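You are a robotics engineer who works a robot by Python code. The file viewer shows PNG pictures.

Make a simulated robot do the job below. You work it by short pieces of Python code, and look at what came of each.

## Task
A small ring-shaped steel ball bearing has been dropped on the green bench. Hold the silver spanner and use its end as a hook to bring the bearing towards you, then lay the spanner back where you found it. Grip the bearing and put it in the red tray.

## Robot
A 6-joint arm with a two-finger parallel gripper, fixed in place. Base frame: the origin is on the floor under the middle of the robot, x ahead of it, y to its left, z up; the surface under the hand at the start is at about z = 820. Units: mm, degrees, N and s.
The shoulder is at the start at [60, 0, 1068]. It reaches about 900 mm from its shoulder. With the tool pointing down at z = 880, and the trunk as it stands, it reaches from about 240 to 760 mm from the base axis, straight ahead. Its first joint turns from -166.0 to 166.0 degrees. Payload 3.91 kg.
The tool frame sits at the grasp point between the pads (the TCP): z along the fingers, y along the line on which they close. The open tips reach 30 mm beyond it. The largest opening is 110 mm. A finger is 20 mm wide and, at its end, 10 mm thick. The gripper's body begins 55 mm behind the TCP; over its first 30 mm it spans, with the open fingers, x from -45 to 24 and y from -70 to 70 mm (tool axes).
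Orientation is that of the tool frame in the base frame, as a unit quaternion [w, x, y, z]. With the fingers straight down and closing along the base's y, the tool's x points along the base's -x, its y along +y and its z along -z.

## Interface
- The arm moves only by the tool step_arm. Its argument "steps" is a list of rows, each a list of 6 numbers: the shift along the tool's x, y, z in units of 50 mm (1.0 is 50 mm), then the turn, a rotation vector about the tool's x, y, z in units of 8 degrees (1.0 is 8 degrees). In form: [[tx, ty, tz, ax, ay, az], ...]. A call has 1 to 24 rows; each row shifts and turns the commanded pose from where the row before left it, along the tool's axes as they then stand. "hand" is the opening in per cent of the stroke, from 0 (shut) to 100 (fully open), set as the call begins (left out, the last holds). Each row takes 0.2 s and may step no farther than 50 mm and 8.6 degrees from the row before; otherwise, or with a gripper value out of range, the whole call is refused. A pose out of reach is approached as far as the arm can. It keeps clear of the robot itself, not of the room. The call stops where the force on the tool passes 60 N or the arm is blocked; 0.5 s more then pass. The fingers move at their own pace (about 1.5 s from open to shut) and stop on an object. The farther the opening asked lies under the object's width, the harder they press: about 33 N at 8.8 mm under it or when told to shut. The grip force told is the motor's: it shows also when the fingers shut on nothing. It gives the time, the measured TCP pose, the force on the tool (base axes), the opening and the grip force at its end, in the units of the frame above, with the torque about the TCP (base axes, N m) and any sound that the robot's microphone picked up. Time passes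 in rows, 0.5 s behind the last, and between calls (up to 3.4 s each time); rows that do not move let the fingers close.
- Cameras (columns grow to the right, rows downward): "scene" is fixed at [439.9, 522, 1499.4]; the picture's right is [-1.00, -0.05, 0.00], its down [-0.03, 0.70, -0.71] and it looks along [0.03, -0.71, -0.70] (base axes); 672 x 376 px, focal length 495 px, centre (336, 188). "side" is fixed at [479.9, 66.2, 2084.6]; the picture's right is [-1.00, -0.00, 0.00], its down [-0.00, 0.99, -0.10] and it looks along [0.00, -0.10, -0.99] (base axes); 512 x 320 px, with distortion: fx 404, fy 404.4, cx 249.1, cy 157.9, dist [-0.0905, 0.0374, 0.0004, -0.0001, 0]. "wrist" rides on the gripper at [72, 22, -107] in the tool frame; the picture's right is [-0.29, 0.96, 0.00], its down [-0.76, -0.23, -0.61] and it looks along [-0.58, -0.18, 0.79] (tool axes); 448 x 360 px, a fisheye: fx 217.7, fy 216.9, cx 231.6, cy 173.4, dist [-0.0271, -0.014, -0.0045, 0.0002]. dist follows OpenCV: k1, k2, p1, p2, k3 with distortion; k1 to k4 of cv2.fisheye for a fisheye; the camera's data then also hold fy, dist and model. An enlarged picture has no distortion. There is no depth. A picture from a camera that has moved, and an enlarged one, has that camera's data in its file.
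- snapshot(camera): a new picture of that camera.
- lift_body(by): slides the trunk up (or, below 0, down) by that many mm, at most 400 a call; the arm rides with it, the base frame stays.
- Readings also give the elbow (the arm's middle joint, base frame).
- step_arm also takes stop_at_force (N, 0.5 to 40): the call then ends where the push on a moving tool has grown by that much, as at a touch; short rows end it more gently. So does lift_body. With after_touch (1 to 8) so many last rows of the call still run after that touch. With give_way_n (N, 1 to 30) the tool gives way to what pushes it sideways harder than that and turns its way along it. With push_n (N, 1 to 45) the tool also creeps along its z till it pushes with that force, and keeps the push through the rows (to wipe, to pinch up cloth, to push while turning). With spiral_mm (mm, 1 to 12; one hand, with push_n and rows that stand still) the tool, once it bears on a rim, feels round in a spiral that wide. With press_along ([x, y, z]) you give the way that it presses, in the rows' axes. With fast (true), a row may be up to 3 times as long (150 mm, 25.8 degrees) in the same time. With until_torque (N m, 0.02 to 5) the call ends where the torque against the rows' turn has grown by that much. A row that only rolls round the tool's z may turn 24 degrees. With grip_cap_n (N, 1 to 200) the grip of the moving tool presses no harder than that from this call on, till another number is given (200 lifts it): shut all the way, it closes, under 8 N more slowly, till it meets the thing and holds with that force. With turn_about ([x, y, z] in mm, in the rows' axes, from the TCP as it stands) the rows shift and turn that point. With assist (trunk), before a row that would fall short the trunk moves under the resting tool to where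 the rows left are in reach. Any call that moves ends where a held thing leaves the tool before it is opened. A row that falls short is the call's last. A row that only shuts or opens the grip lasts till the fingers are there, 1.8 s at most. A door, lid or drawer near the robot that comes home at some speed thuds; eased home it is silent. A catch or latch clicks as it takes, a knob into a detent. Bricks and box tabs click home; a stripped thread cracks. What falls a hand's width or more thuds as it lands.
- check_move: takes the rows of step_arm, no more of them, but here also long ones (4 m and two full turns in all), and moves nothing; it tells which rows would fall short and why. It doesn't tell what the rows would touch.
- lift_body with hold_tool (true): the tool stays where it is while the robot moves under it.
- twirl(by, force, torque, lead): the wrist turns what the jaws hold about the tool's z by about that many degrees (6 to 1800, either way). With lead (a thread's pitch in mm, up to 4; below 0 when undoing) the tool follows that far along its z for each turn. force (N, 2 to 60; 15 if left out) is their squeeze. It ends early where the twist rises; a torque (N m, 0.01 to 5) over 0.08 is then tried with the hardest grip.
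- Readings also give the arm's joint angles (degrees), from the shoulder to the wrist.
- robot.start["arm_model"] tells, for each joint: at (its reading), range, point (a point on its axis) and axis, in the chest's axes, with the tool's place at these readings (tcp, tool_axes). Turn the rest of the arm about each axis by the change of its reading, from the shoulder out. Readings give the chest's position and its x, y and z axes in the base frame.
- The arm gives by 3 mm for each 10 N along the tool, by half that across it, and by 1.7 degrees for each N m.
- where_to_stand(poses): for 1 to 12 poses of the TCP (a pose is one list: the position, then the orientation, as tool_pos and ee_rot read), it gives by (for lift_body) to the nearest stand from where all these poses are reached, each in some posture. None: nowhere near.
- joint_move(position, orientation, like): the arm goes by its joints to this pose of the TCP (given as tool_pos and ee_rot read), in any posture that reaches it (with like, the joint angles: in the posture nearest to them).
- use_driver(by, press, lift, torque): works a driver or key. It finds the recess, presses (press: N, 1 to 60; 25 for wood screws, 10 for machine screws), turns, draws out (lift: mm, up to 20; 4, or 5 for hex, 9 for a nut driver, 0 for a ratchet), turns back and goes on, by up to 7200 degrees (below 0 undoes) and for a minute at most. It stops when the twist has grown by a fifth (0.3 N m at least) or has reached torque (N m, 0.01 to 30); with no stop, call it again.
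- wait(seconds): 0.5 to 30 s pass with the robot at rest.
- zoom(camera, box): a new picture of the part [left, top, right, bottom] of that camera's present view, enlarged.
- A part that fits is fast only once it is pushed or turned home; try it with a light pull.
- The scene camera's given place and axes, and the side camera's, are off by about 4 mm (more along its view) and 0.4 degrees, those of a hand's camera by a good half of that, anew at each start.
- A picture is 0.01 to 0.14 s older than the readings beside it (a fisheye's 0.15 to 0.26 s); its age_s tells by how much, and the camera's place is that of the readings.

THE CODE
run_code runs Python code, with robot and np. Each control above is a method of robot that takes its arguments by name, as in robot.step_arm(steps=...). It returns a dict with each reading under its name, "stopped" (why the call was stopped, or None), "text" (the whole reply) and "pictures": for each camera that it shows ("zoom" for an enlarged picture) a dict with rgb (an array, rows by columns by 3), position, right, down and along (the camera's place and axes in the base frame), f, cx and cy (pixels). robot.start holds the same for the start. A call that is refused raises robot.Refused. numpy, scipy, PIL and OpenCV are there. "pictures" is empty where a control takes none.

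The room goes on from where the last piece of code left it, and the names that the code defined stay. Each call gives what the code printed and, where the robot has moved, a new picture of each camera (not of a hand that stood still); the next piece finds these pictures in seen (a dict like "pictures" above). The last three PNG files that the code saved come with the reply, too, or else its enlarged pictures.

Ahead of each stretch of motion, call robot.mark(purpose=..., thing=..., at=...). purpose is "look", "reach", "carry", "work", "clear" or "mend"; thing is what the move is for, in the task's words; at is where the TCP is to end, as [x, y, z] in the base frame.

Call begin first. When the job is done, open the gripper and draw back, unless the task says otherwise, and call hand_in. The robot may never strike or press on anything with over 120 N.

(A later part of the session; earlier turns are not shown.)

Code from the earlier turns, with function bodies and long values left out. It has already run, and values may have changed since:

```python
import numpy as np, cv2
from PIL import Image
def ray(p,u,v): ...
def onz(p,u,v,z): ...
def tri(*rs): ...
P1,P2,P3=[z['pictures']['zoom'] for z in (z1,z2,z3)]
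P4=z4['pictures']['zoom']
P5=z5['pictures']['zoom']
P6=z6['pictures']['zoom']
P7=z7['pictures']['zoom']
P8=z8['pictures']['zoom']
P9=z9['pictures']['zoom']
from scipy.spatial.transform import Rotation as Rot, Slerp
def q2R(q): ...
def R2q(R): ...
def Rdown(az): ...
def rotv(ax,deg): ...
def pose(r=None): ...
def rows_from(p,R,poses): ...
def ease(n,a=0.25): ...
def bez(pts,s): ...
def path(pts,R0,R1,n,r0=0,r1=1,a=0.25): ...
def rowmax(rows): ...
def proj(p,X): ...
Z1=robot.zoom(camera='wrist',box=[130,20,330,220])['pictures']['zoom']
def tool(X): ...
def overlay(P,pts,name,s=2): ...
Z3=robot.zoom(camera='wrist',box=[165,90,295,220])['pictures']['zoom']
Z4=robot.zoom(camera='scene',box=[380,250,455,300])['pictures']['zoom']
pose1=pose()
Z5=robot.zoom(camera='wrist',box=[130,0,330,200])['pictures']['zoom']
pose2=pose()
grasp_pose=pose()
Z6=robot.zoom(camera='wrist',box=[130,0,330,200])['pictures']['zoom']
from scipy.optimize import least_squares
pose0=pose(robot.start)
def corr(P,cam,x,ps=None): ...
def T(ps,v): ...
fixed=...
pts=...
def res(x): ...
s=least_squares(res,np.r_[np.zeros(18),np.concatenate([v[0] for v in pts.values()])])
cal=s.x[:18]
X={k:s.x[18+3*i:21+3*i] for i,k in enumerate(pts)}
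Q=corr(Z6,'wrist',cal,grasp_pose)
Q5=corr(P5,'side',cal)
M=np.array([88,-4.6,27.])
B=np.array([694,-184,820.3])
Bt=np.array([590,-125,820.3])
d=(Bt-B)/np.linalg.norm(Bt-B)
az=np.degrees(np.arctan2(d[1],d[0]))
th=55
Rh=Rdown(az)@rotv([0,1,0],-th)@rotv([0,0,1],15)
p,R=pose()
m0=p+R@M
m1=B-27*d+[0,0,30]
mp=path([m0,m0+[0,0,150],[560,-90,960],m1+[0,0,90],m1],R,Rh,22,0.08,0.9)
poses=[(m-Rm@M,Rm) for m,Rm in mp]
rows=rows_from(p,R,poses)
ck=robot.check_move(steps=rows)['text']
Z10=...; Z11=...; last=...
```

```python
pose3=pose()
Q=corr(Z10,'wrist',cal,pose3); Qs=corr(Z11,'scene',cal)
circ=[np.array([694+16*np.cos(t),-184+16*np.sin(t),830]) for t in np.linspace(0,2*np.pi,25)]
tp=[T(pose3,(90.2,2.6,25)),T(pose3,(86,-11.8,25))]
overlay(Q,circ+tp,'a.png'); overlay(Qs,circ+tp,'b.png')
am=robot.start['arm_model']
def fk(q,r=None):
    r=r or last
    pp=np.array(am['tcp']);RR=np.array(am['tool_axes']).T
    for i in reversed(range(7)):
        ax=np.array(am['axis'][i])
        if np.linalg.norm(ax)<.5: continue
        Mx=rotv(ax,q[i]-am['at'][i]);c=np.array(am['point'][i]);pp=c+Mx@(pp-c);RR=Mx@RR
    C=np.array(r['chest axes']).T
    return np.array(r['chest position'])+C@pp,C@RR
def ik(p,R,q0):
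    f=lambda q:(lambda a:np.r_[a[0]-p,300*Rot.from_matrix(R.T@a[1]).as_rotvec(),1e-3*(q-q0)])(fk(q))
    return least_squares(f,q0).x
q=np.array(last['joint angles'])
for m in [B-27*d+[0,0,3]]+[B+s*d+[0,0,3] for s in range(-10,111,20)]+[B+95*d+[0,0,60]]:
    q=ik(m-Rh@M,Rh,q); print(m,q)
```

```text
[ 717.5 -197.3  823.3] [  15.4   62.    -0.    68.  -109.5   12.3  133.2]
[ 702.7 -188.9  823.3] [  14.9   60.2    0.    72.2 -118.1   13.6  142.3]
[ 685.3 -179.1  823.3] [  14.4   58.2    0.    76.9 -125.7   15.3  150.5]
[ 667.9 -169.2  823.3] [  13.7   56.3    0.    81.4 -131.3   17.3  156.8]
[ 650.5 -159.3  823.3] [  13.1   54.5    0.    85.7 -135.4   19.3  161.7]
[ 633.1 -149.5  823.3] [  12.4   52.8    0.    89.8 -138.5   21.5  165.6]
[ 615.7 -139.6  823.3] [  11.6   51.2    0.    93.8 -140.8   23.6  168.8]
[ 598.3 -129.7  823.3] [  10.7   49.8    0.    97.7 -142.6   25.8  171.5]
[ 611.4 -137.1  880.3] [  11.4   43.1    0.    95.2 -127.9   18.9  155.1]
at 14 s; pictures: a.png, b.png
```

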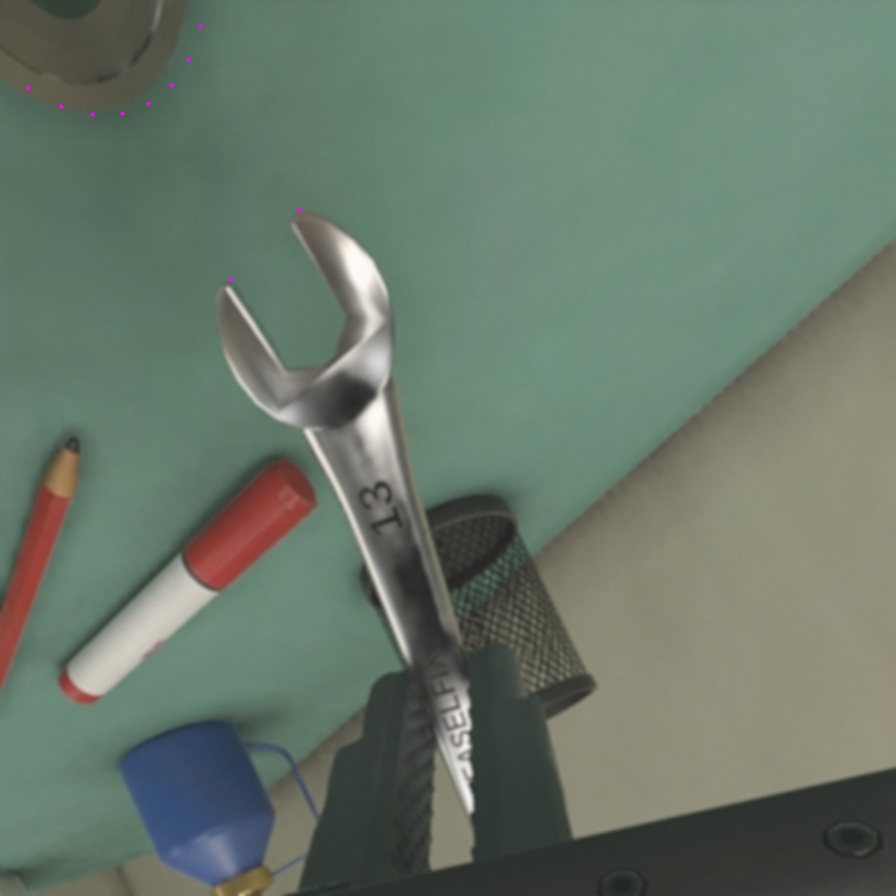

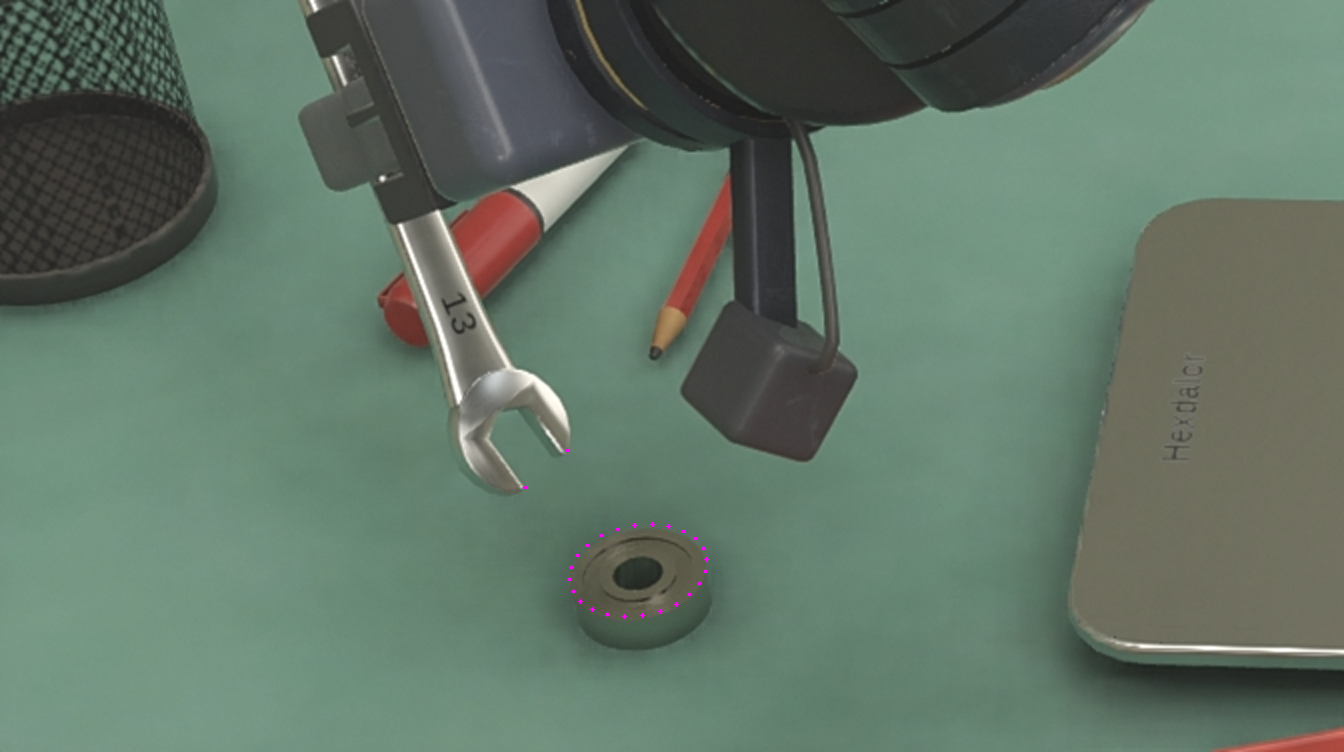

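```python
B=np.array([693.5,-185.3,820.3]); d=(Bt-B)/np.linalg.norm(Bt-B); az=np.degrees(np.arctan2(d[1],d[0]))
Rh=Rdown(az)@rotv([0,1,0],-49)@rotv([0,0,1],15)
q=np.array(last['joint angles'])
for m in [B+s*d+[0,0,3] for s in (-22,20,60,105)]:
    q=ik(m-Rh@M,Rh,q); print(m,q)
p,R=pose(); m0=p+R@M; m1=B-22*d+[0,0,3.2]
poses=[(m-Rm@M,Rm) for m,Rm in path([m0,B-27*d+[0,0,8],m1],R,Rh,7,0,0.9)]
robot.mark(purpose='reach',thing='bearing, with the end of the spanner',at=[float(v) for v in poses[-1][0]])
last=robot.step_arm(steps=rows_from(p,R,poses),stop_at_force=3); print(last['text'])
print(T(pose(),M),m1)
Z12=robot.zoom(camera='wrist',box=[130,0,250,120])['pictures']['zoom']
Z13=robot.zoom(camera='scene',box=[185,145,265,200])['pictures']['zoom']
```

```text
[ 712.5 -196.4  823.3] [ 15.8  62.4  -0.   63.8 -62.9  12.2  86.9]
[ 676.2 -175.2  823.3] [ 14.7  57.8  -0.   74.3 -90.1  11.7 115.4]
[ 641.7 -155.1  823.3] [  13.4   53.9   -0.    83.3 -110.9   13.5  137.7]
[ 602.8 -132.4  823.3] [  11.7   50.    -0.    92.6 -125.2   17.1  153.9]
time_s: 16.2
tool_pos: [734.0, -231.1, 905.8]
ee_rot: [0.413, 0.35, 0.839, -0.055]
ft_force: [-0.2, -0.5, -0.1]
wrist_torque: [-0.01, 0.04, 0.0]
gripper_width: 12.3
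gripper_force: 33.7
joint angles: [15.9, 62.2, 0.0, 64.4, -65.7, 11.8, 89.8]
elbow: [356.9, -83.9, 1263.3]
joints allow a turn about the tool's z of: [80.0, -260.0]
trunk travel left (down, up): [-508.0, 82.0]
chest position: [0.9, 0.8, 1068.5]
chest axes: [[1.0, 0.0, -0.0012], [0.0, 1.0, 0.0], [0.0012, 0.0, 1.0]]
[ 712.3 -197.2  822.9] [ 712.5 -196.4  823.5]
at 16 s; pictures: scene, wrist, side, 037_zoom.png, 038_zoom.png
```

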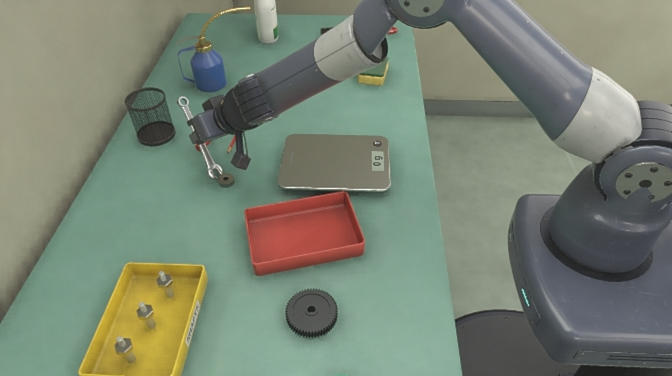

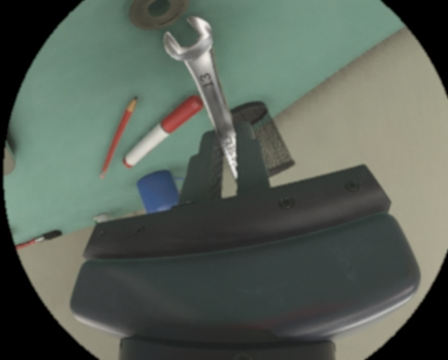

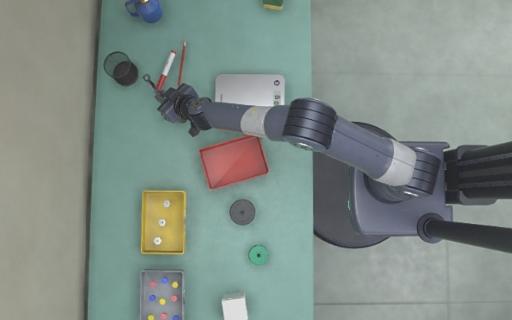

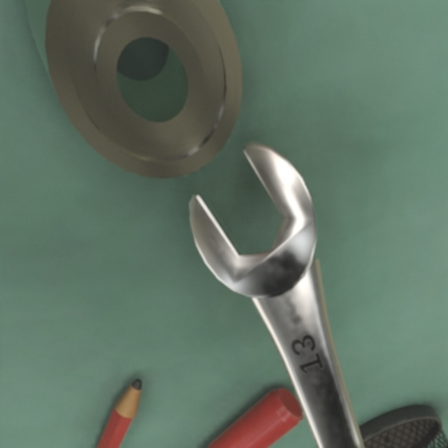

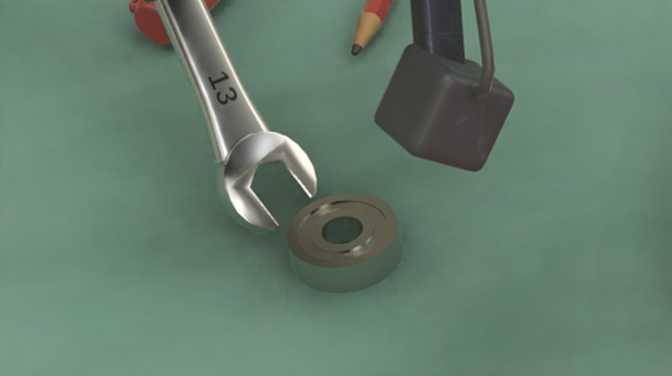

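```python
p,R=pose(); m0=p+R@M
print('bearing',onz(corr(Z12,'wrist',cal,(p,R)),152,80,830))
m1=Bt-15*d+[0,0,3.1]
poses=[(m-Rm@M,Rm) for m,Rm in path([m0,B+[0,0,3.3],m1],R,Rh,24,0,0.3,a=0.12)]
rows=rows_from(p,R,poses)
ck=robot.check_move(steps=rows)['text']; print(ck)
if 'every row' in ck:
    robot.mark(purpose='work',thing='bearing, hooked towards the robot with the spanner',at=[float(v) for v in poses[-1][0]])
    last=robot.step_arm(steps=rows,stop_at_force=5); print(last['text'])
    print(T(pose(),M),m1)
    Z14=robot.zoom(camera='wrist',box=[130,0,250,120])['pictures']['zoom']
    Z15=robot.zoom(camera='scene',box=[215,150,335,230])['pictures']['zoom']
```

```text
bearing [ 693.3 -183.   830. ]
every row is in reach
time_s: 22.0
tool_pos: [626.1, -165.3, 905.8]
ee_rot: [0.41, 0.349, 0.841, -0.057]
ft_force: [0.7, 0.5, -1.6]
wrist_torque: [0.01, -0.03, 0.0]
gripper_width: 12.3
gripper_force: 33.3
joint angles: [11.5, 49.7, 0.0, 92.5, -123.6, 17.0, 152.1]
elbow: [313.0, -53.4, 1325.8]
joints allow a turn about the tool's z of: [20.0, -320.0]
trunk travel left (down, up): [-508.0, 82.0]
chest position: [0.7, 1.0, 1068.5]
chest axes: [[1.0, 0.0, -0.001], [0.0, 1.0, -0.0002], [0.001, 0.0002, 1.0]]
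[ 603.7 -131.5  823. ] [ 603.  -132.6  823.4]
at 22 s; pictures: scene, wrist, side, 042_zoom.png, 043_zoom.png
```

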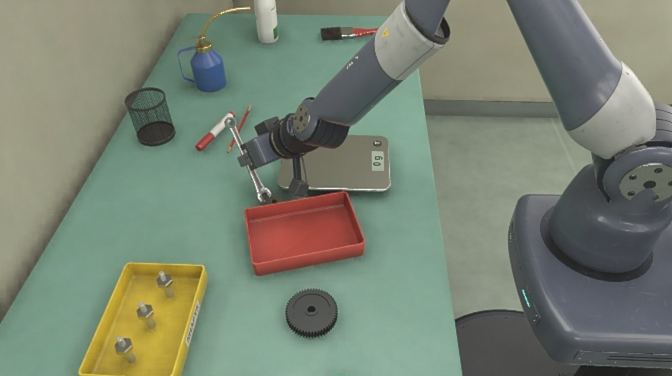

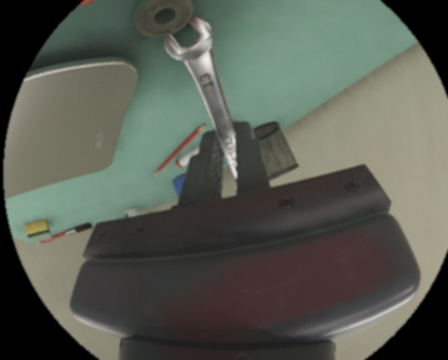

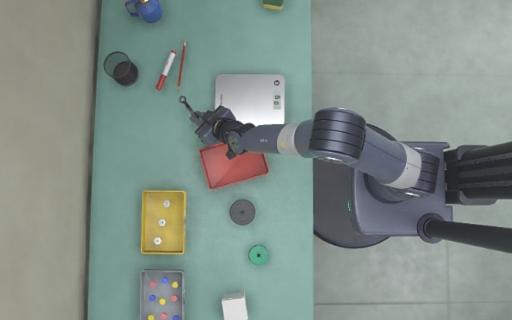

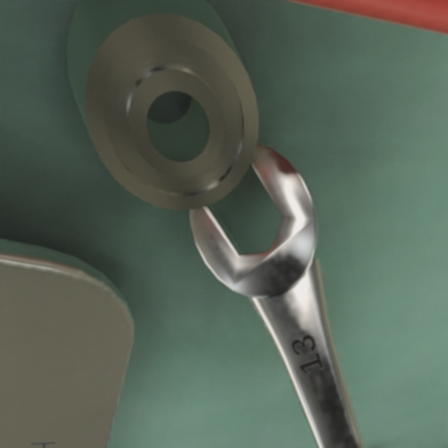

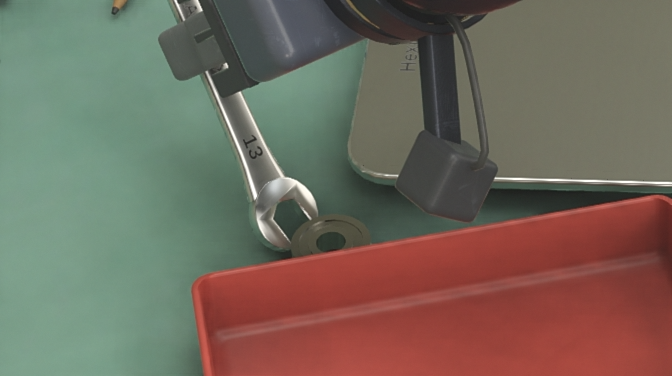

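```python
p,R=pose(); m0=p+R@M
B2=onz(corr(Z14,'wrist',cal,(p,R)),178,126,830); print('bearing',B2,onz(corr(Z15,'scene',cal),331,241,830))
pgz,Rg=grasp_pose; m1=pgz+Rg@M+[0,0,6]
mp=path([m0,m0-35*d+[0,0,110],[560,-70,960],m1+[0,0,150],m1],R,Rg,20,0.08,0.88)
poses=[(m-Rm@M,Rm) for m,Rm in mp]
rows=rows_from(p,R,poses); print(rowmax(rows))
q=np.array(last['joint angles']); ok=True
for a,b in poses:
    q=ik(a,b,q); print(a+b@M,a+b@np.array([-84,0,30]),q)
ck=robot.check_move(steps=rows)['text']; print(ck)
tray=np.array([[633,-80],[599,42],[421,-10],[451,-129]],np.float32)
for a,b in poses:
    for v in (M,[0,0,30],[-84,0,30]):
        x=a+b@np.array(v)
        if cv2.pointPolygonTest(tray,(float(x[0]),float(x[1])),True)>-22 and x[2]<880: ok=False
print(ok)
if ok and 'every row' in ck:
    robot.mark(purpose='carry',thing='silver spanner, back to where it lay',at=[float(v) for v in pgz])
    last=robot.step_arm(steps=rows); print(last['text'])
    Z16=robot.zoom(camera='wrist',box=[130,0,330,200])['pictures']['zoom']
```

```text
bearing [ 590.7 -125.6  830. ] [ 590.7 -124.7  830. ]
(np.float64(37.28688320721626), np.float64(4.434236264726833))
[ 604.6 -132.1  826.4] [ 681.8 -222.6  950.7] [  11.5   49.8   -0.    92.  -122.2   16.8  150.6]
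[ 607.  -133.2  836.7] [ 684.2 -223.8  961. ] [  11.6   48.6   -0.    91.6 -117.6   15.9  145.8]
[ 609.2 -133.5  854.3] [ 686.4 -224.   978.6] [  11.6   46.5   -0.    91.2 -109.3   14.9  137.2]
[ 607.1 -128.8  878.5] [ 685.8 -222.7  999.4] [ 11.3  43.4   0.   90.4 -87.7  14.2 116.2]
[ 594.4 -114.1  903.4] [ 676.1 -215.1 1016.3] [ 10.3  39.5   0.   90.2 -60.   16.9  90.7]
[572.8 -92.3 921.1] [ 657.2 -200.9 1024.5] [  8.8  35.7  -0.   91.6 -44.8  21.4  78.5]
[548.4 -68.9 932. ] [ 634.8 -184.8 1025.5] [  7.1  32.4  -0.   93.5 -36.3  25.9  73.5]
[523.  -45.1 938.6] [ 610.5 -167.7 1021.8] [  5.4  29.6  -0.   95.8 -30.5  29.9  71.4]
[496.9 -21.2 942.1] [ 584.9 -150.2 1014.6] [  3.6  27.2  -0.   98.2 -26.   33.5  70.8]
[470.6   2.6 943. ] [ 558.3 -132.1 1004.6] [  1.7  25.2  -0.  100.7 -22.   36.5  71.1]
[444.2  26.2 941.5] [ 530.8 -113.7  991.9] [ -0.2  23.6  -0.  103.4 -18.4  38.8  71.9]
[417.8  49.7 937.4] [502.6 -95.  976.4] [ -2.1  22.4   0.  106.3 -14.9  40.4  73.1]
[391.8  72.6 930.2] [473.9 -76.  957.8] [ -4.1  21.9   0.  109.3 -11.3  41.   74.4]
[366.4  94.9 919.3] [445.3 -57.2 935.4] [ -6.   22.2   0.  112.4  -7.4  40.5  75.5]
[342.6 115.5 903. ] [417.5 -39.3 907.7] [ -7.8  23.9   0.  115.5  -3.2  38.4  76. ]
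[324.4 131.2 882.1] [396.2 -25.2 878.8] [ -9.5  27.    0.  118.1   0.3  34.6  76.1]
[314.6 139.7 861. ] [386.3 -16.7 857.7] [-11.4  30.    0.  120.    0.3  29.7  78. ]
[310.9 142.9 844. ] [382.6 -13.5 840.7] [-12.1  32.9   0.  120.7   0.4  26.   78.7]
[310.  143.6 833.4] [381.8 -12.8 830.1] [-12.3  35.    0.  120.9   0.4  23.8  78.8]
[310.  143.6 829.8] [381.7 -12.7 826.6] [-12.3  35.7   0.  120.8   0.4  23.1  78.8]
every row is in reach
True
time_s: 26.9
tool_pos: [348.3, 64.4, 857.3]
ee_rot: [0.001, 0.551, 0.834, 0.002]
ft_force: [-0.2, 0.4, -0.5]
wrist_torque: [0.01, -0.04, 0.0]
gripper_width: 12.3
gripper_force: 33.2
joint angles: [-12.6, 35.1, 0.0, 121.0, 0.2, 23.5, 79.3]
elbow: [241.6, 40.8, 1384.0]
joints allow a turn about the tool's z of: [90.0, -250.0]
trunk travel left (down, up): [-508.0, 82.0]
chest position: [1.5, 0.7, 1067.7]
chest axes: [[1.0, 0.0, -0.0006], [0.0, 1.0, -0.0006], [0.0006, 0.0006, 1.0]]
at 27 s; pictures: scene, wrist, side, 047_zoom.png
```

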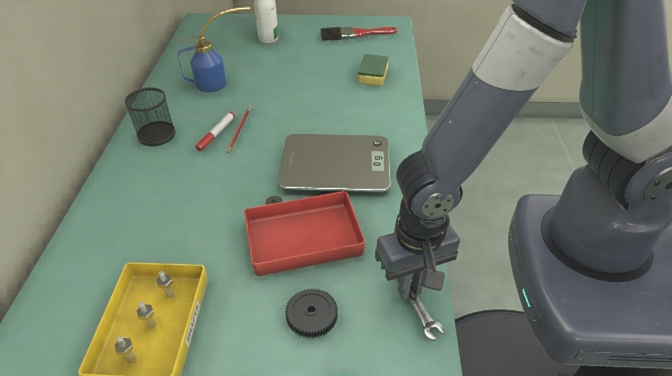

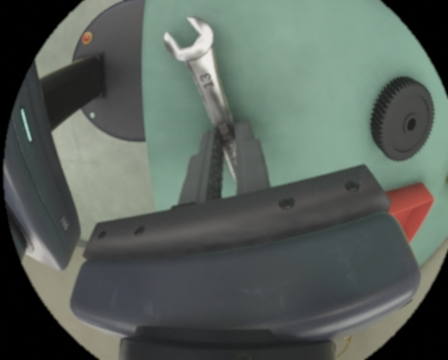

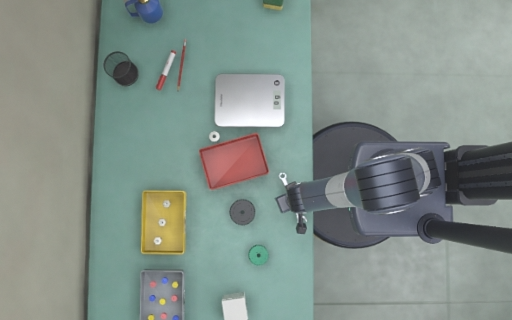

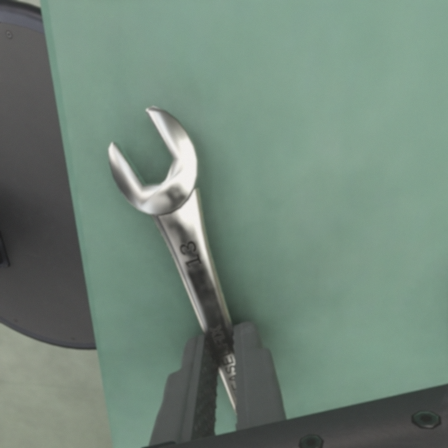

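```python
p,R=pose()
last=robot.step_arm(steps=rows_from(p,R,[(p+[0,0,-dz],R) for dz in (2.2,4.2,5.6,6.4,6.9)]),stop_at_force=3); print(last['text'])
Z17=robot.zoom(camera='side',box=[180,110,260,160])['pictures']['zoom']
Z18=robot.zoom(camera='scene',box=[235,170,325,225])['pictures']['zoom']
```

```text
time_s: 28.4
tool_pos: [348.4, 63.1, 850.8]
ee_rot: [0.001, 0.551, 0.834, 0.002]
ft_force: [0.1, 0.5, -0.9]
wrist_torque: [0.04, -0.01, -0.04]
gripper_width: 12.3
gripper_force: 33.0
joint angles: [-12.3, 36.6, 0.0, 120.8, 0.2, 22.2, 79.1]
elbow: [249.3, 39.4, 1375.9]
joints allow a turn about the tool's z of: [90.0, -250.0]
trunk travel left (down, up): [-508.0, 82.0]
chest position: [1.5, 0.6, 1067.7]
chest axes: [[1.0, 0.0, -0.0006], [0.0, 1.0, -0.0006], [0.0006, 0.0006, 1.0]]
at 28 s; pictures: scene, wrist, side, 050_zoom.png, 051_zoom.png
```

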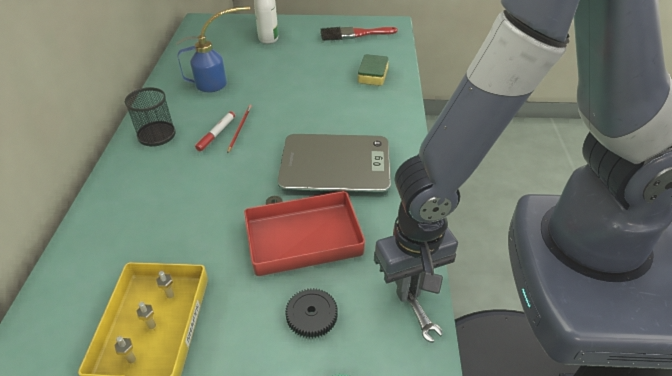

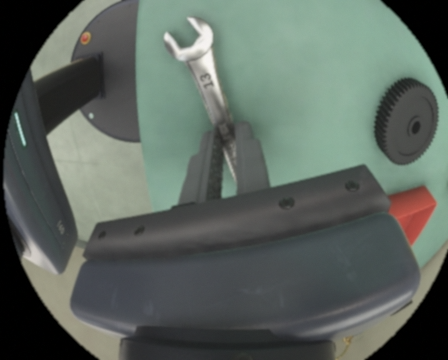

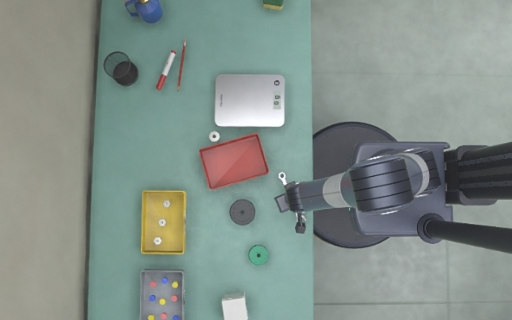

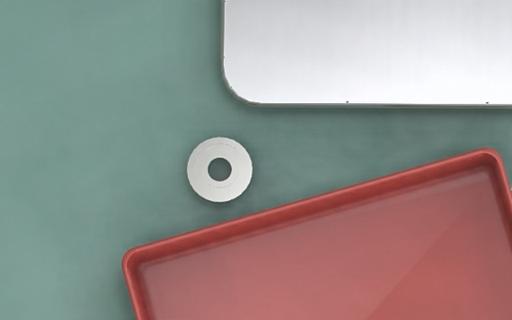

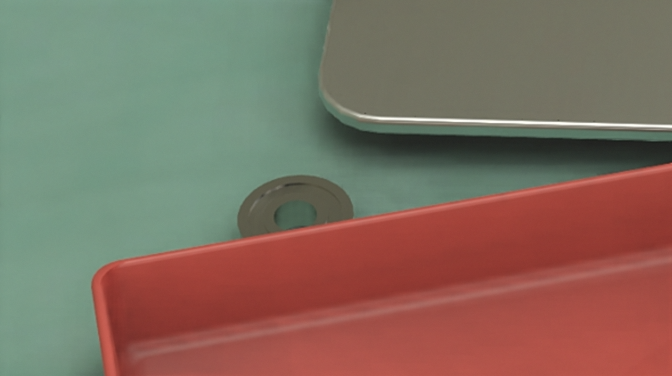

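```python
Qa=corr(Z17,'side',cal);Qb=corr(Z18,'scene',cal)
print('bearing',onz(Qa,220,169.5,830),onz(Qb,295,215,830))
print('tray corner',tri(ray(Qa,126,253),ray(Qb,101,269)))
print('tray edge',onz(Qa,150,242,855),onz(Qa,300,200,855),'scale edge',onz(Qa,260,106,835),onz(Qa,400,107,835))
p,R=pose()
robot.mark(purpose='clear',thing='silver spanner',at=[float(p[0]),float(p[1]),float(p[2])])
last=robot.step_arm(steps=[[0]*6],hand=44); print(last['gripper_width'],last['stopped'])
B2=np.array([590.7,-125.2]); Rb=Rdown(98)
p,R=pose(); ph=np.r_[B2,895]
poses=path([p,p+[0,0,130],[470,-30,960],ph+[0,0,80],ph],R,Rb,15,0.1,0.9)
rows=rows_from(p,R,poses); print(rowmax(rows))
ok=all(not(cv2.pointPolygonTest(tray,(float(a[0]),float(a[1])),True)>-28 and a[2]-30<880) for a,b in poses)
ck=robot.check_move(steps=rows)['text']; print(ck,ok)
if ok and 'every row' in ck and last['gripper_width']>35:
    robot.mark(purpose='reach',thing='bearing',at=[590.7,-125.2,852])
    last=robot.step_arm(steps=rows); print(last['text'])
    Z19=robot.zoom(camera='wrist',box=[140,40,320,220])['pictures']['zoom']
    Z20=robot.zoom(camera='side',box=[255,160,330,235])['pictures']['zoom']
    Z21=robot.zoom(camera='scene',box=[215,140,335,225])['pictures']['zoom']
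```

```text
bearing [ 590.  -124.4  830. ] [ 590.5 -124.2  830. ]
tray corner (array([632.9, -80. , 853.2]), [np.float64(0.5274151438861628), np.float64(0.5274151438861037)])
tray edge [620.8 -85.3 855. ] [ 549.1 -106.1  855. ] scale edge [ 570.4 -155.2  835. ] [ 501.9 -155.2  835. ]
48.4 None
(np.float64(34.89115647124519), np.float64(1.6831862366148012))
every row is in reach True
time_s: 33.1
tool_pos: [591.1, -124.2, 892.9]
ee_rot: [-0.001, 0.656, 0.755, 0.001]
ft_force: [-0.2, -1.0, -0.4]
wrist_torque: [0.01, -0.02, 0.03]
gripper_width: 48.4
gripper_force: 0.1
joint angles: [13.2, 54.0, 0.0, 68.7, 0.1, 57.3, 68.7]
elbow: [329.8, -64.4, 1307.1]
joints allow a turn about the tool's z of: [100.0, -240.0]
trunk travel left (down, up): [-508.0, 82.0]
chest position: [0.9, 0.5, 1068.0]
chest axes: [[1.0, 0.0, -0.0011], [0.0, 1.0, -0.0001], [0.0011, 0.0001, 1.0]]
at 33 s; pictures: scene, wrist, side, 056_zoom.png, 057_zoom.png, 058_zoom.png
```

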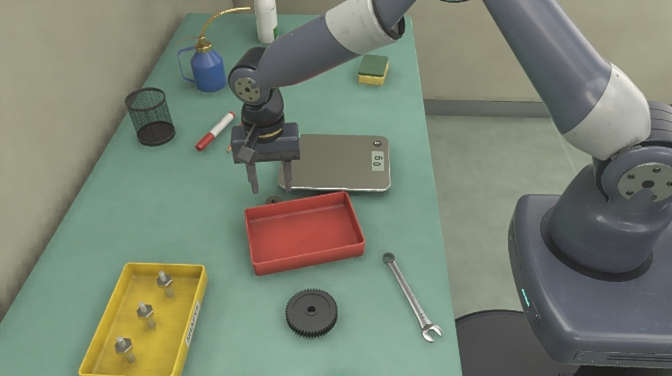

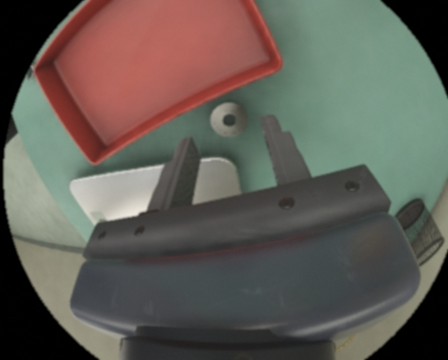

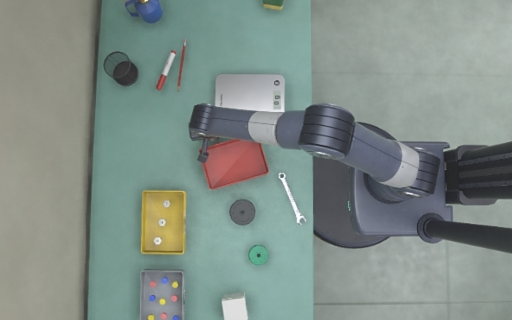

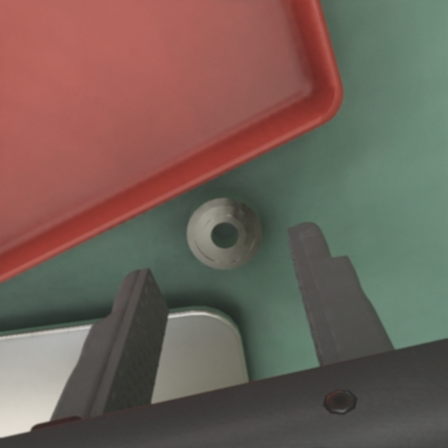

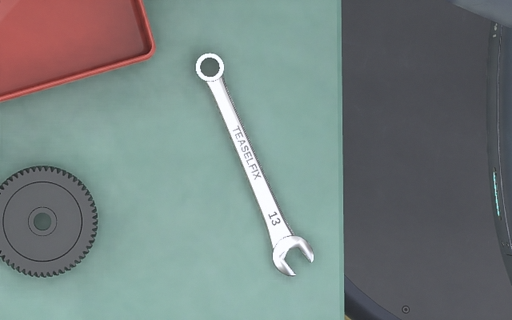

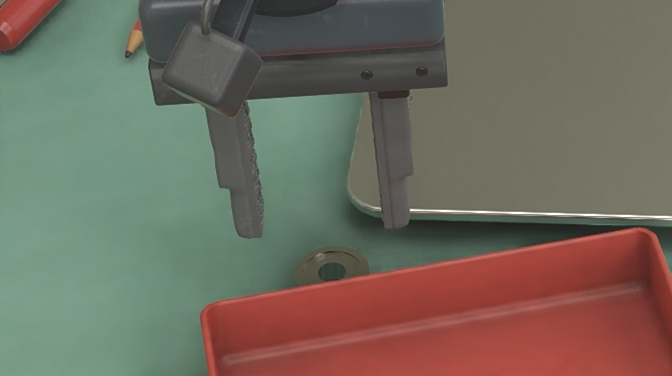

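```python
p,R=pose(); Q=corr(Z19,'wrist',cal,(p,R))
b=onz(Q,224,235,830); print(b,R.T@(b-p))
print('tray edge',R.T@(onz(Q,100,234,853)-p),R.T@(onz(Q,300,137,853)-p),'scale',R.T@(onz(Q,60,323,833)-p),R.T@(onz(Q,190,306,833)-p))
g=np.array([(b[0]+590.4)/2,(b[1]-124.6)/2,852.2])
last=robot.step_arm(steps=rows_from(p,R,path([p,g+[0,0,20],g],R,Rb,9,a=0.2)),stop_at_force=3); print(last['text'])
if not last['stopped']:
    last=robot.step_arm(steps=[[0]*6]*3,hand=0); print(last['text'])
Z22=robot.zoom(camera='wrist',box=[150,70,310,220])['pictures']['zoom']
```

```text
[ 591.4 -123.9  830. ] [ 0.1  0.3 62.9]
tray edge [ 23.2 -40.2  40. ] [34.2 36.6 40. ] scale [-18.4 -88.   59.8] [-27.6 -24.9  59.8]
time_s: 35.3
tool_pos: [589.9, -123.5, 853.8]
ee_rot: [-0.001, 0.656, 0.755, 0.001]
ft_force: [0.0, -0.8, -0.7]
wrist_torque: [0.03, -0.02, -0.01]
gripper_width: 48.4
gripper_force: 0.1
joint angles: [13.2, 58.1, 0.0, 68.8, 0.1, 53.0, 68.7]
elbow: [345.8, -68.3, 1283.6]
joints allow a turn about the tool's z of: [100.0, -240.0]
trunk travel left (down, up): [-508.0, 82.0]
chest position: [1.0, 0.4, 1068.0]
chest axes: [[1.0, 0.0, -0.0011], [0.0, 1.0, -0.0001], [0.0011, 0.0001, 1.0]]
time_s: 36.5
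tool_pos: [591.0, -125.2, 853.7]
ee_rot: [-0.002, 0.656, 0.755, 0.0]
ft_force: [-0.2, 0.4, 1.4]
mean force: [0.24, 0.14, 0.86]
wrist_torque: [0.0, -0.05, 0.02]
gripper_width: 30.7
gripper_force: 33.6
joint angles: [13.3, 58.2, 0.0, 68.7, 0.1, 53.1, 68.6]
elbow: [345.8, -68.3, 1283.6]
joints allow a turn about the tool's z of: [100.0, -240.0]
trunk travel left (down, up): [-508.0, 82.0]
chest position: [0.9, 0.5, 1068.0]
chest axes: [[1.0, 0.0, -0.001], [0.0, 1.0, -0.0002], [0.001, 0.0002, 1.0]]
at 37 s; pictures: scene, wrist, side, 062_zoom.png
```

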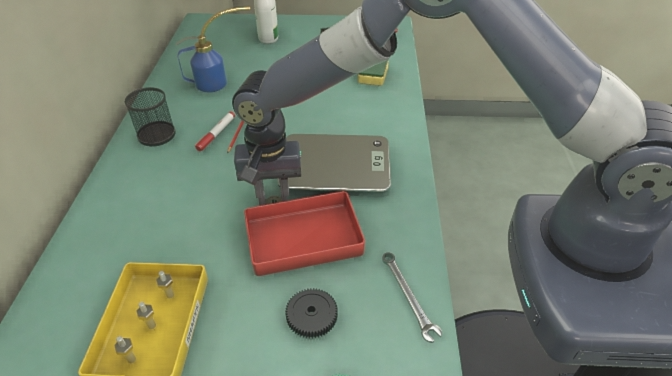

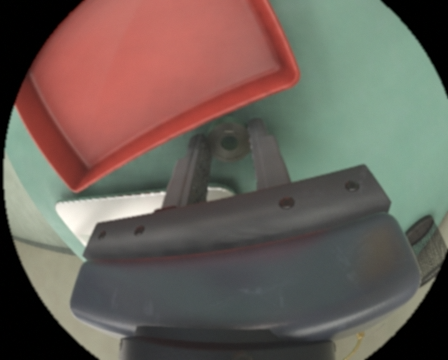

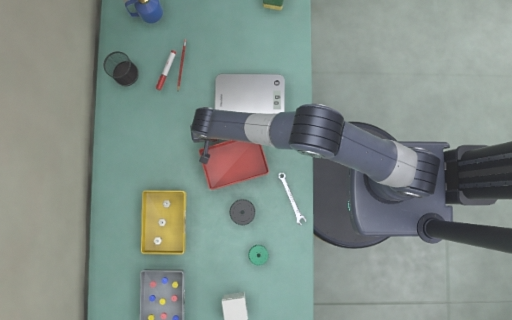

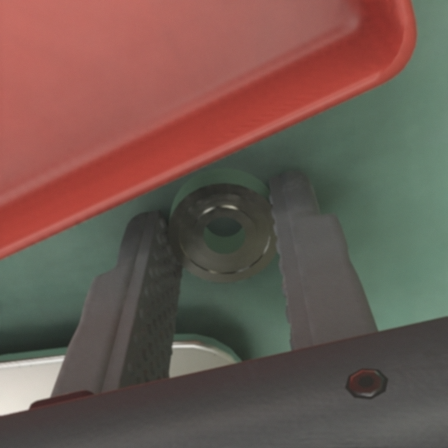

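```python
p,R=pose(); t=np.array([528,-45,864.])
poses=path([p,p+[0,0,70],p+[0,0,100],t+[0,0,100],t],R,R,13)
cl=min(np.hypot(max(0,abs(cv2.pointPolygonTest(tray,(float(a[0]),float(a[1])),True))-19),max(0,a[2]-33.5-855)) for a,b in poses)
print('clear',cl,[a for a,b in poses])
if cl>8:
    robot.mark(purpose='carry',thing='bearing, into the red tray',at=[528,-45,856])
    last=robot.step_arm(steps=rows_from(p,R,poses)); print(last['text'])
    if not last['stopped']:
        p,R=pose()
        last=robot.step_arm(steps=rows_from(p,R,[(p+[0,0,-dz],R) for dz in 2+1.2*np.arange(11)]),stop_at_force=2.5); print(last['text'])
    Z23=robot.zoom(camera='wrist',box=[150,70,310,220])['pictures']['zoom']
    Z24=robot.zoom(camera='scene',box=[235,180,375,280])['pictures']['zoom']
```

```text
clear 13.133888601047609 [array([ 591. , -125.2,  857.1]), array([ 591. , -125.2,  867.2]), array([ 590.6, -124.7,  884. ]), array([ 588.5, -122.1,  905.6]), array([ 582.6, -114.5,  925.1]), array([ 571.4, -100.2,  936.9]), array([558. , -83.2, 937.8]), array([545.7, -67.5, 929.2]), array([536.2, -55.5, 913.7]), array([530.5, -48.2, 893.9]), array([528.5, -45.6, 877.4]), array([528. , -45. , 867.4]), array([528., -45., 864.])]
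time_s: 39.6
tool_pos: [526.8, -45.3, 864.4]
ee_rot: [-0.002, 0.656, 0.755, 0.0]
ft_force: [-0.9, 0.2, 0.5]
wrist_torque: [-0.02, 0.0, 0.01]
gripper_width: 30.7
gripper_force: 33.5
joint angles: [5.4, 48.8, 0.0, 86.6, 0.1, 44.6, 76.5]
elbow: [313.3, -24.8, 1331.7]
joints allow a turn about the tool's z of: [90.0, -250.0]
trunk travel left (down, up): [-508.0, 82.0]
chest position: [0.8, 0.6, 1068.0]
chest axes: [[1.0, 0.0, -0.0009], [0.0, 1.0, -0.0003], [0.0009, 0.0003, 1.0]]
time_s: 41.3
tool_pos: [527.1, -43.3, 857.7]
ee_rot: [-0.002, 0.656, 0.755, 0.0]
ft_force: [-0.2, 0.0, 0.4]
wrist_torque: [0.02, -0.03, 0.01]
gripper_width: 30.7
gripper_force: 33.0
joint angles: [5.4, 49.6, 0.0, 86.6, 0.1, 43.9, 76.5]
elbow: [317.8, -26.5, 1328.1]
joints allow a turn about the tool's z of: [90.0, -250.0]
trunk travel left (down, up): [-508.0, 82.0]
chest position: [0.8, 0.6, 1068.0]
chest axes: [[1.0, 0.0, -0.001], [0.0, 1.0, -0.0003], [0.001, 0.0003, 1.0]]
stopped in row 6: the force on the tool changed by as much as was asked; the commanded pose now lies on the row's line, as far along as the tool got
at 41 s; pictures: scene, wrist, side, 066_zoom.png, 067_zoom.png
```

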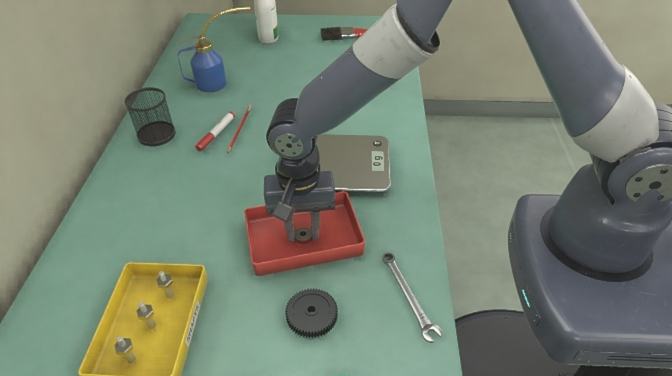

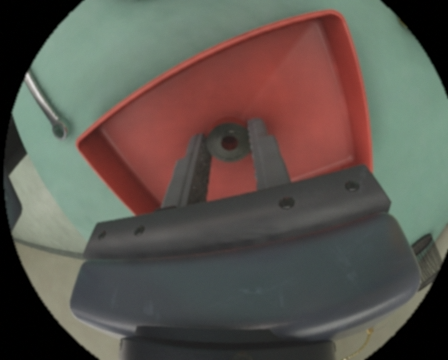

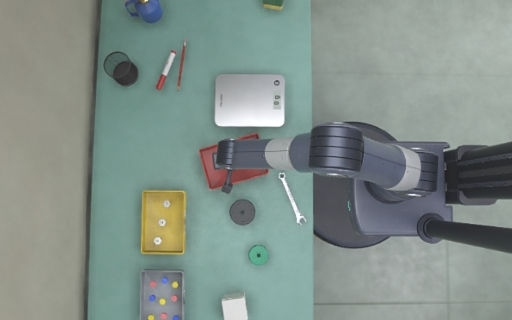

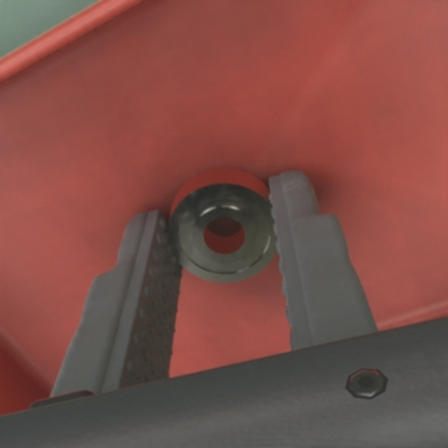

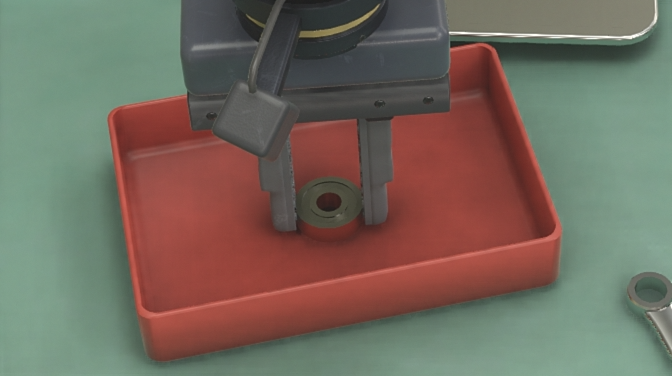

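```python
p,R=pose(); e=np.array([480,-70,1030.])
robot.mark(purpose='clear',thing='bearing in the red tray',at=[float(v) for v in e])
last=robot.step_arm(steps=[[0]*6],hand=55)
last=robot.step_arm(steps=rows_from(p,R,path([p,p+[0,0,120],e],R,R,9)),hand=100); print(last['text'])
Z25=robot.zoom(camera='scene',box=[225,170,465,350])['pictures']['zoom']
a=robot.start['pictures']['scene']['rgb'].astype(int); b=robot.snapshot(camera='scene')['pictures']['scene']['rgb'].astype(int)
Image.fromarray(np.clip(np.abs(a-b)*3,0,255).astype(np.uint8)).save('diff.png'); Image.fromarray(Z25['rgb']).save('end.png')
```

```text
time_s: 44.4
tool_pos: [478.0, -69.2, 1032.6]
ee_rot: [-0.001, 0.656, 0.754, -0.001]
ft_force: [0.2, 0.1, 0.0]
wrist_torque: [-0.01, -0.01, -0.04]
gripper_width: 109.9
gripper_force: 0.1
joint angles: [9.4, 26.2, 0.0, 89.0, 0.0, 65.0, 72.6]
elbow: [191.4, -20.0, 1405.9]
joints allow a turn about the tool's z of: [100.0, -240.0]
trunk travel left (down, up): [-508.0, 82.0]
chest position: [0.5, 0.6, 1068.0]
chest axes: [[1.0, 0.0, -0.0006], [0.0, 1.0, -0.0003], [0.0006, 0.0003, 1.0]]
at 44 s; pictures: scene, wrist, side, diff.png, end.png
```

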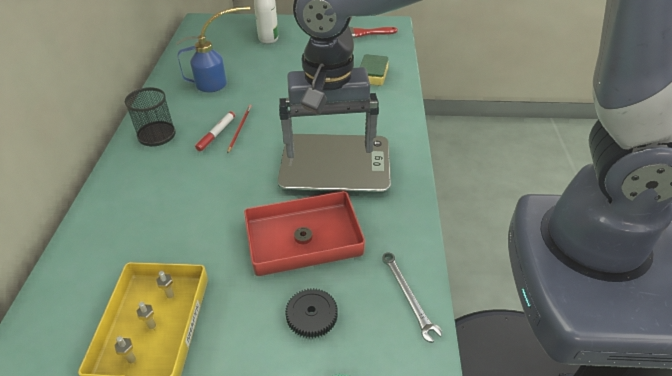

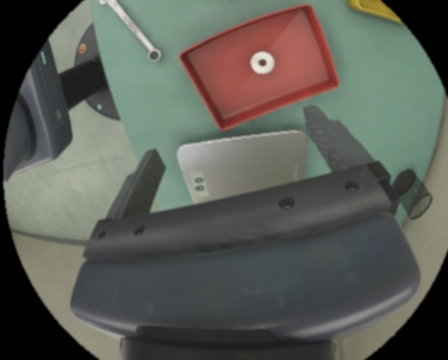

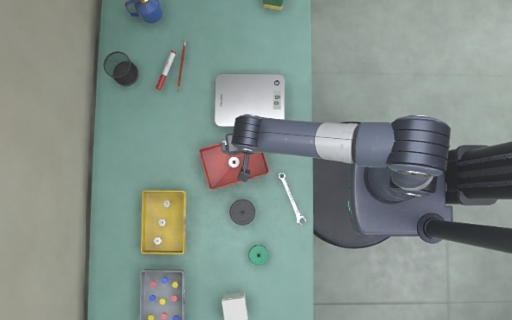

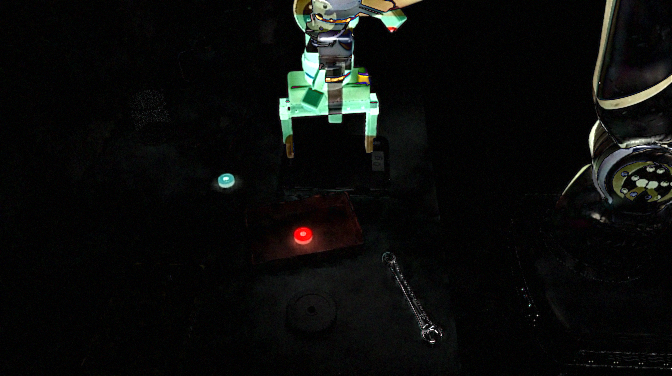

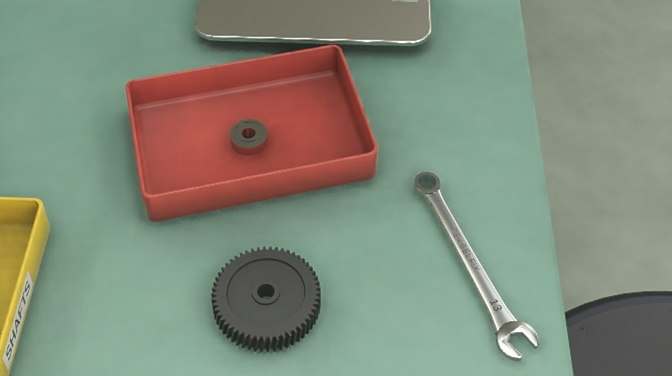

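Request:
hand_in()

```text
Handed in.
```

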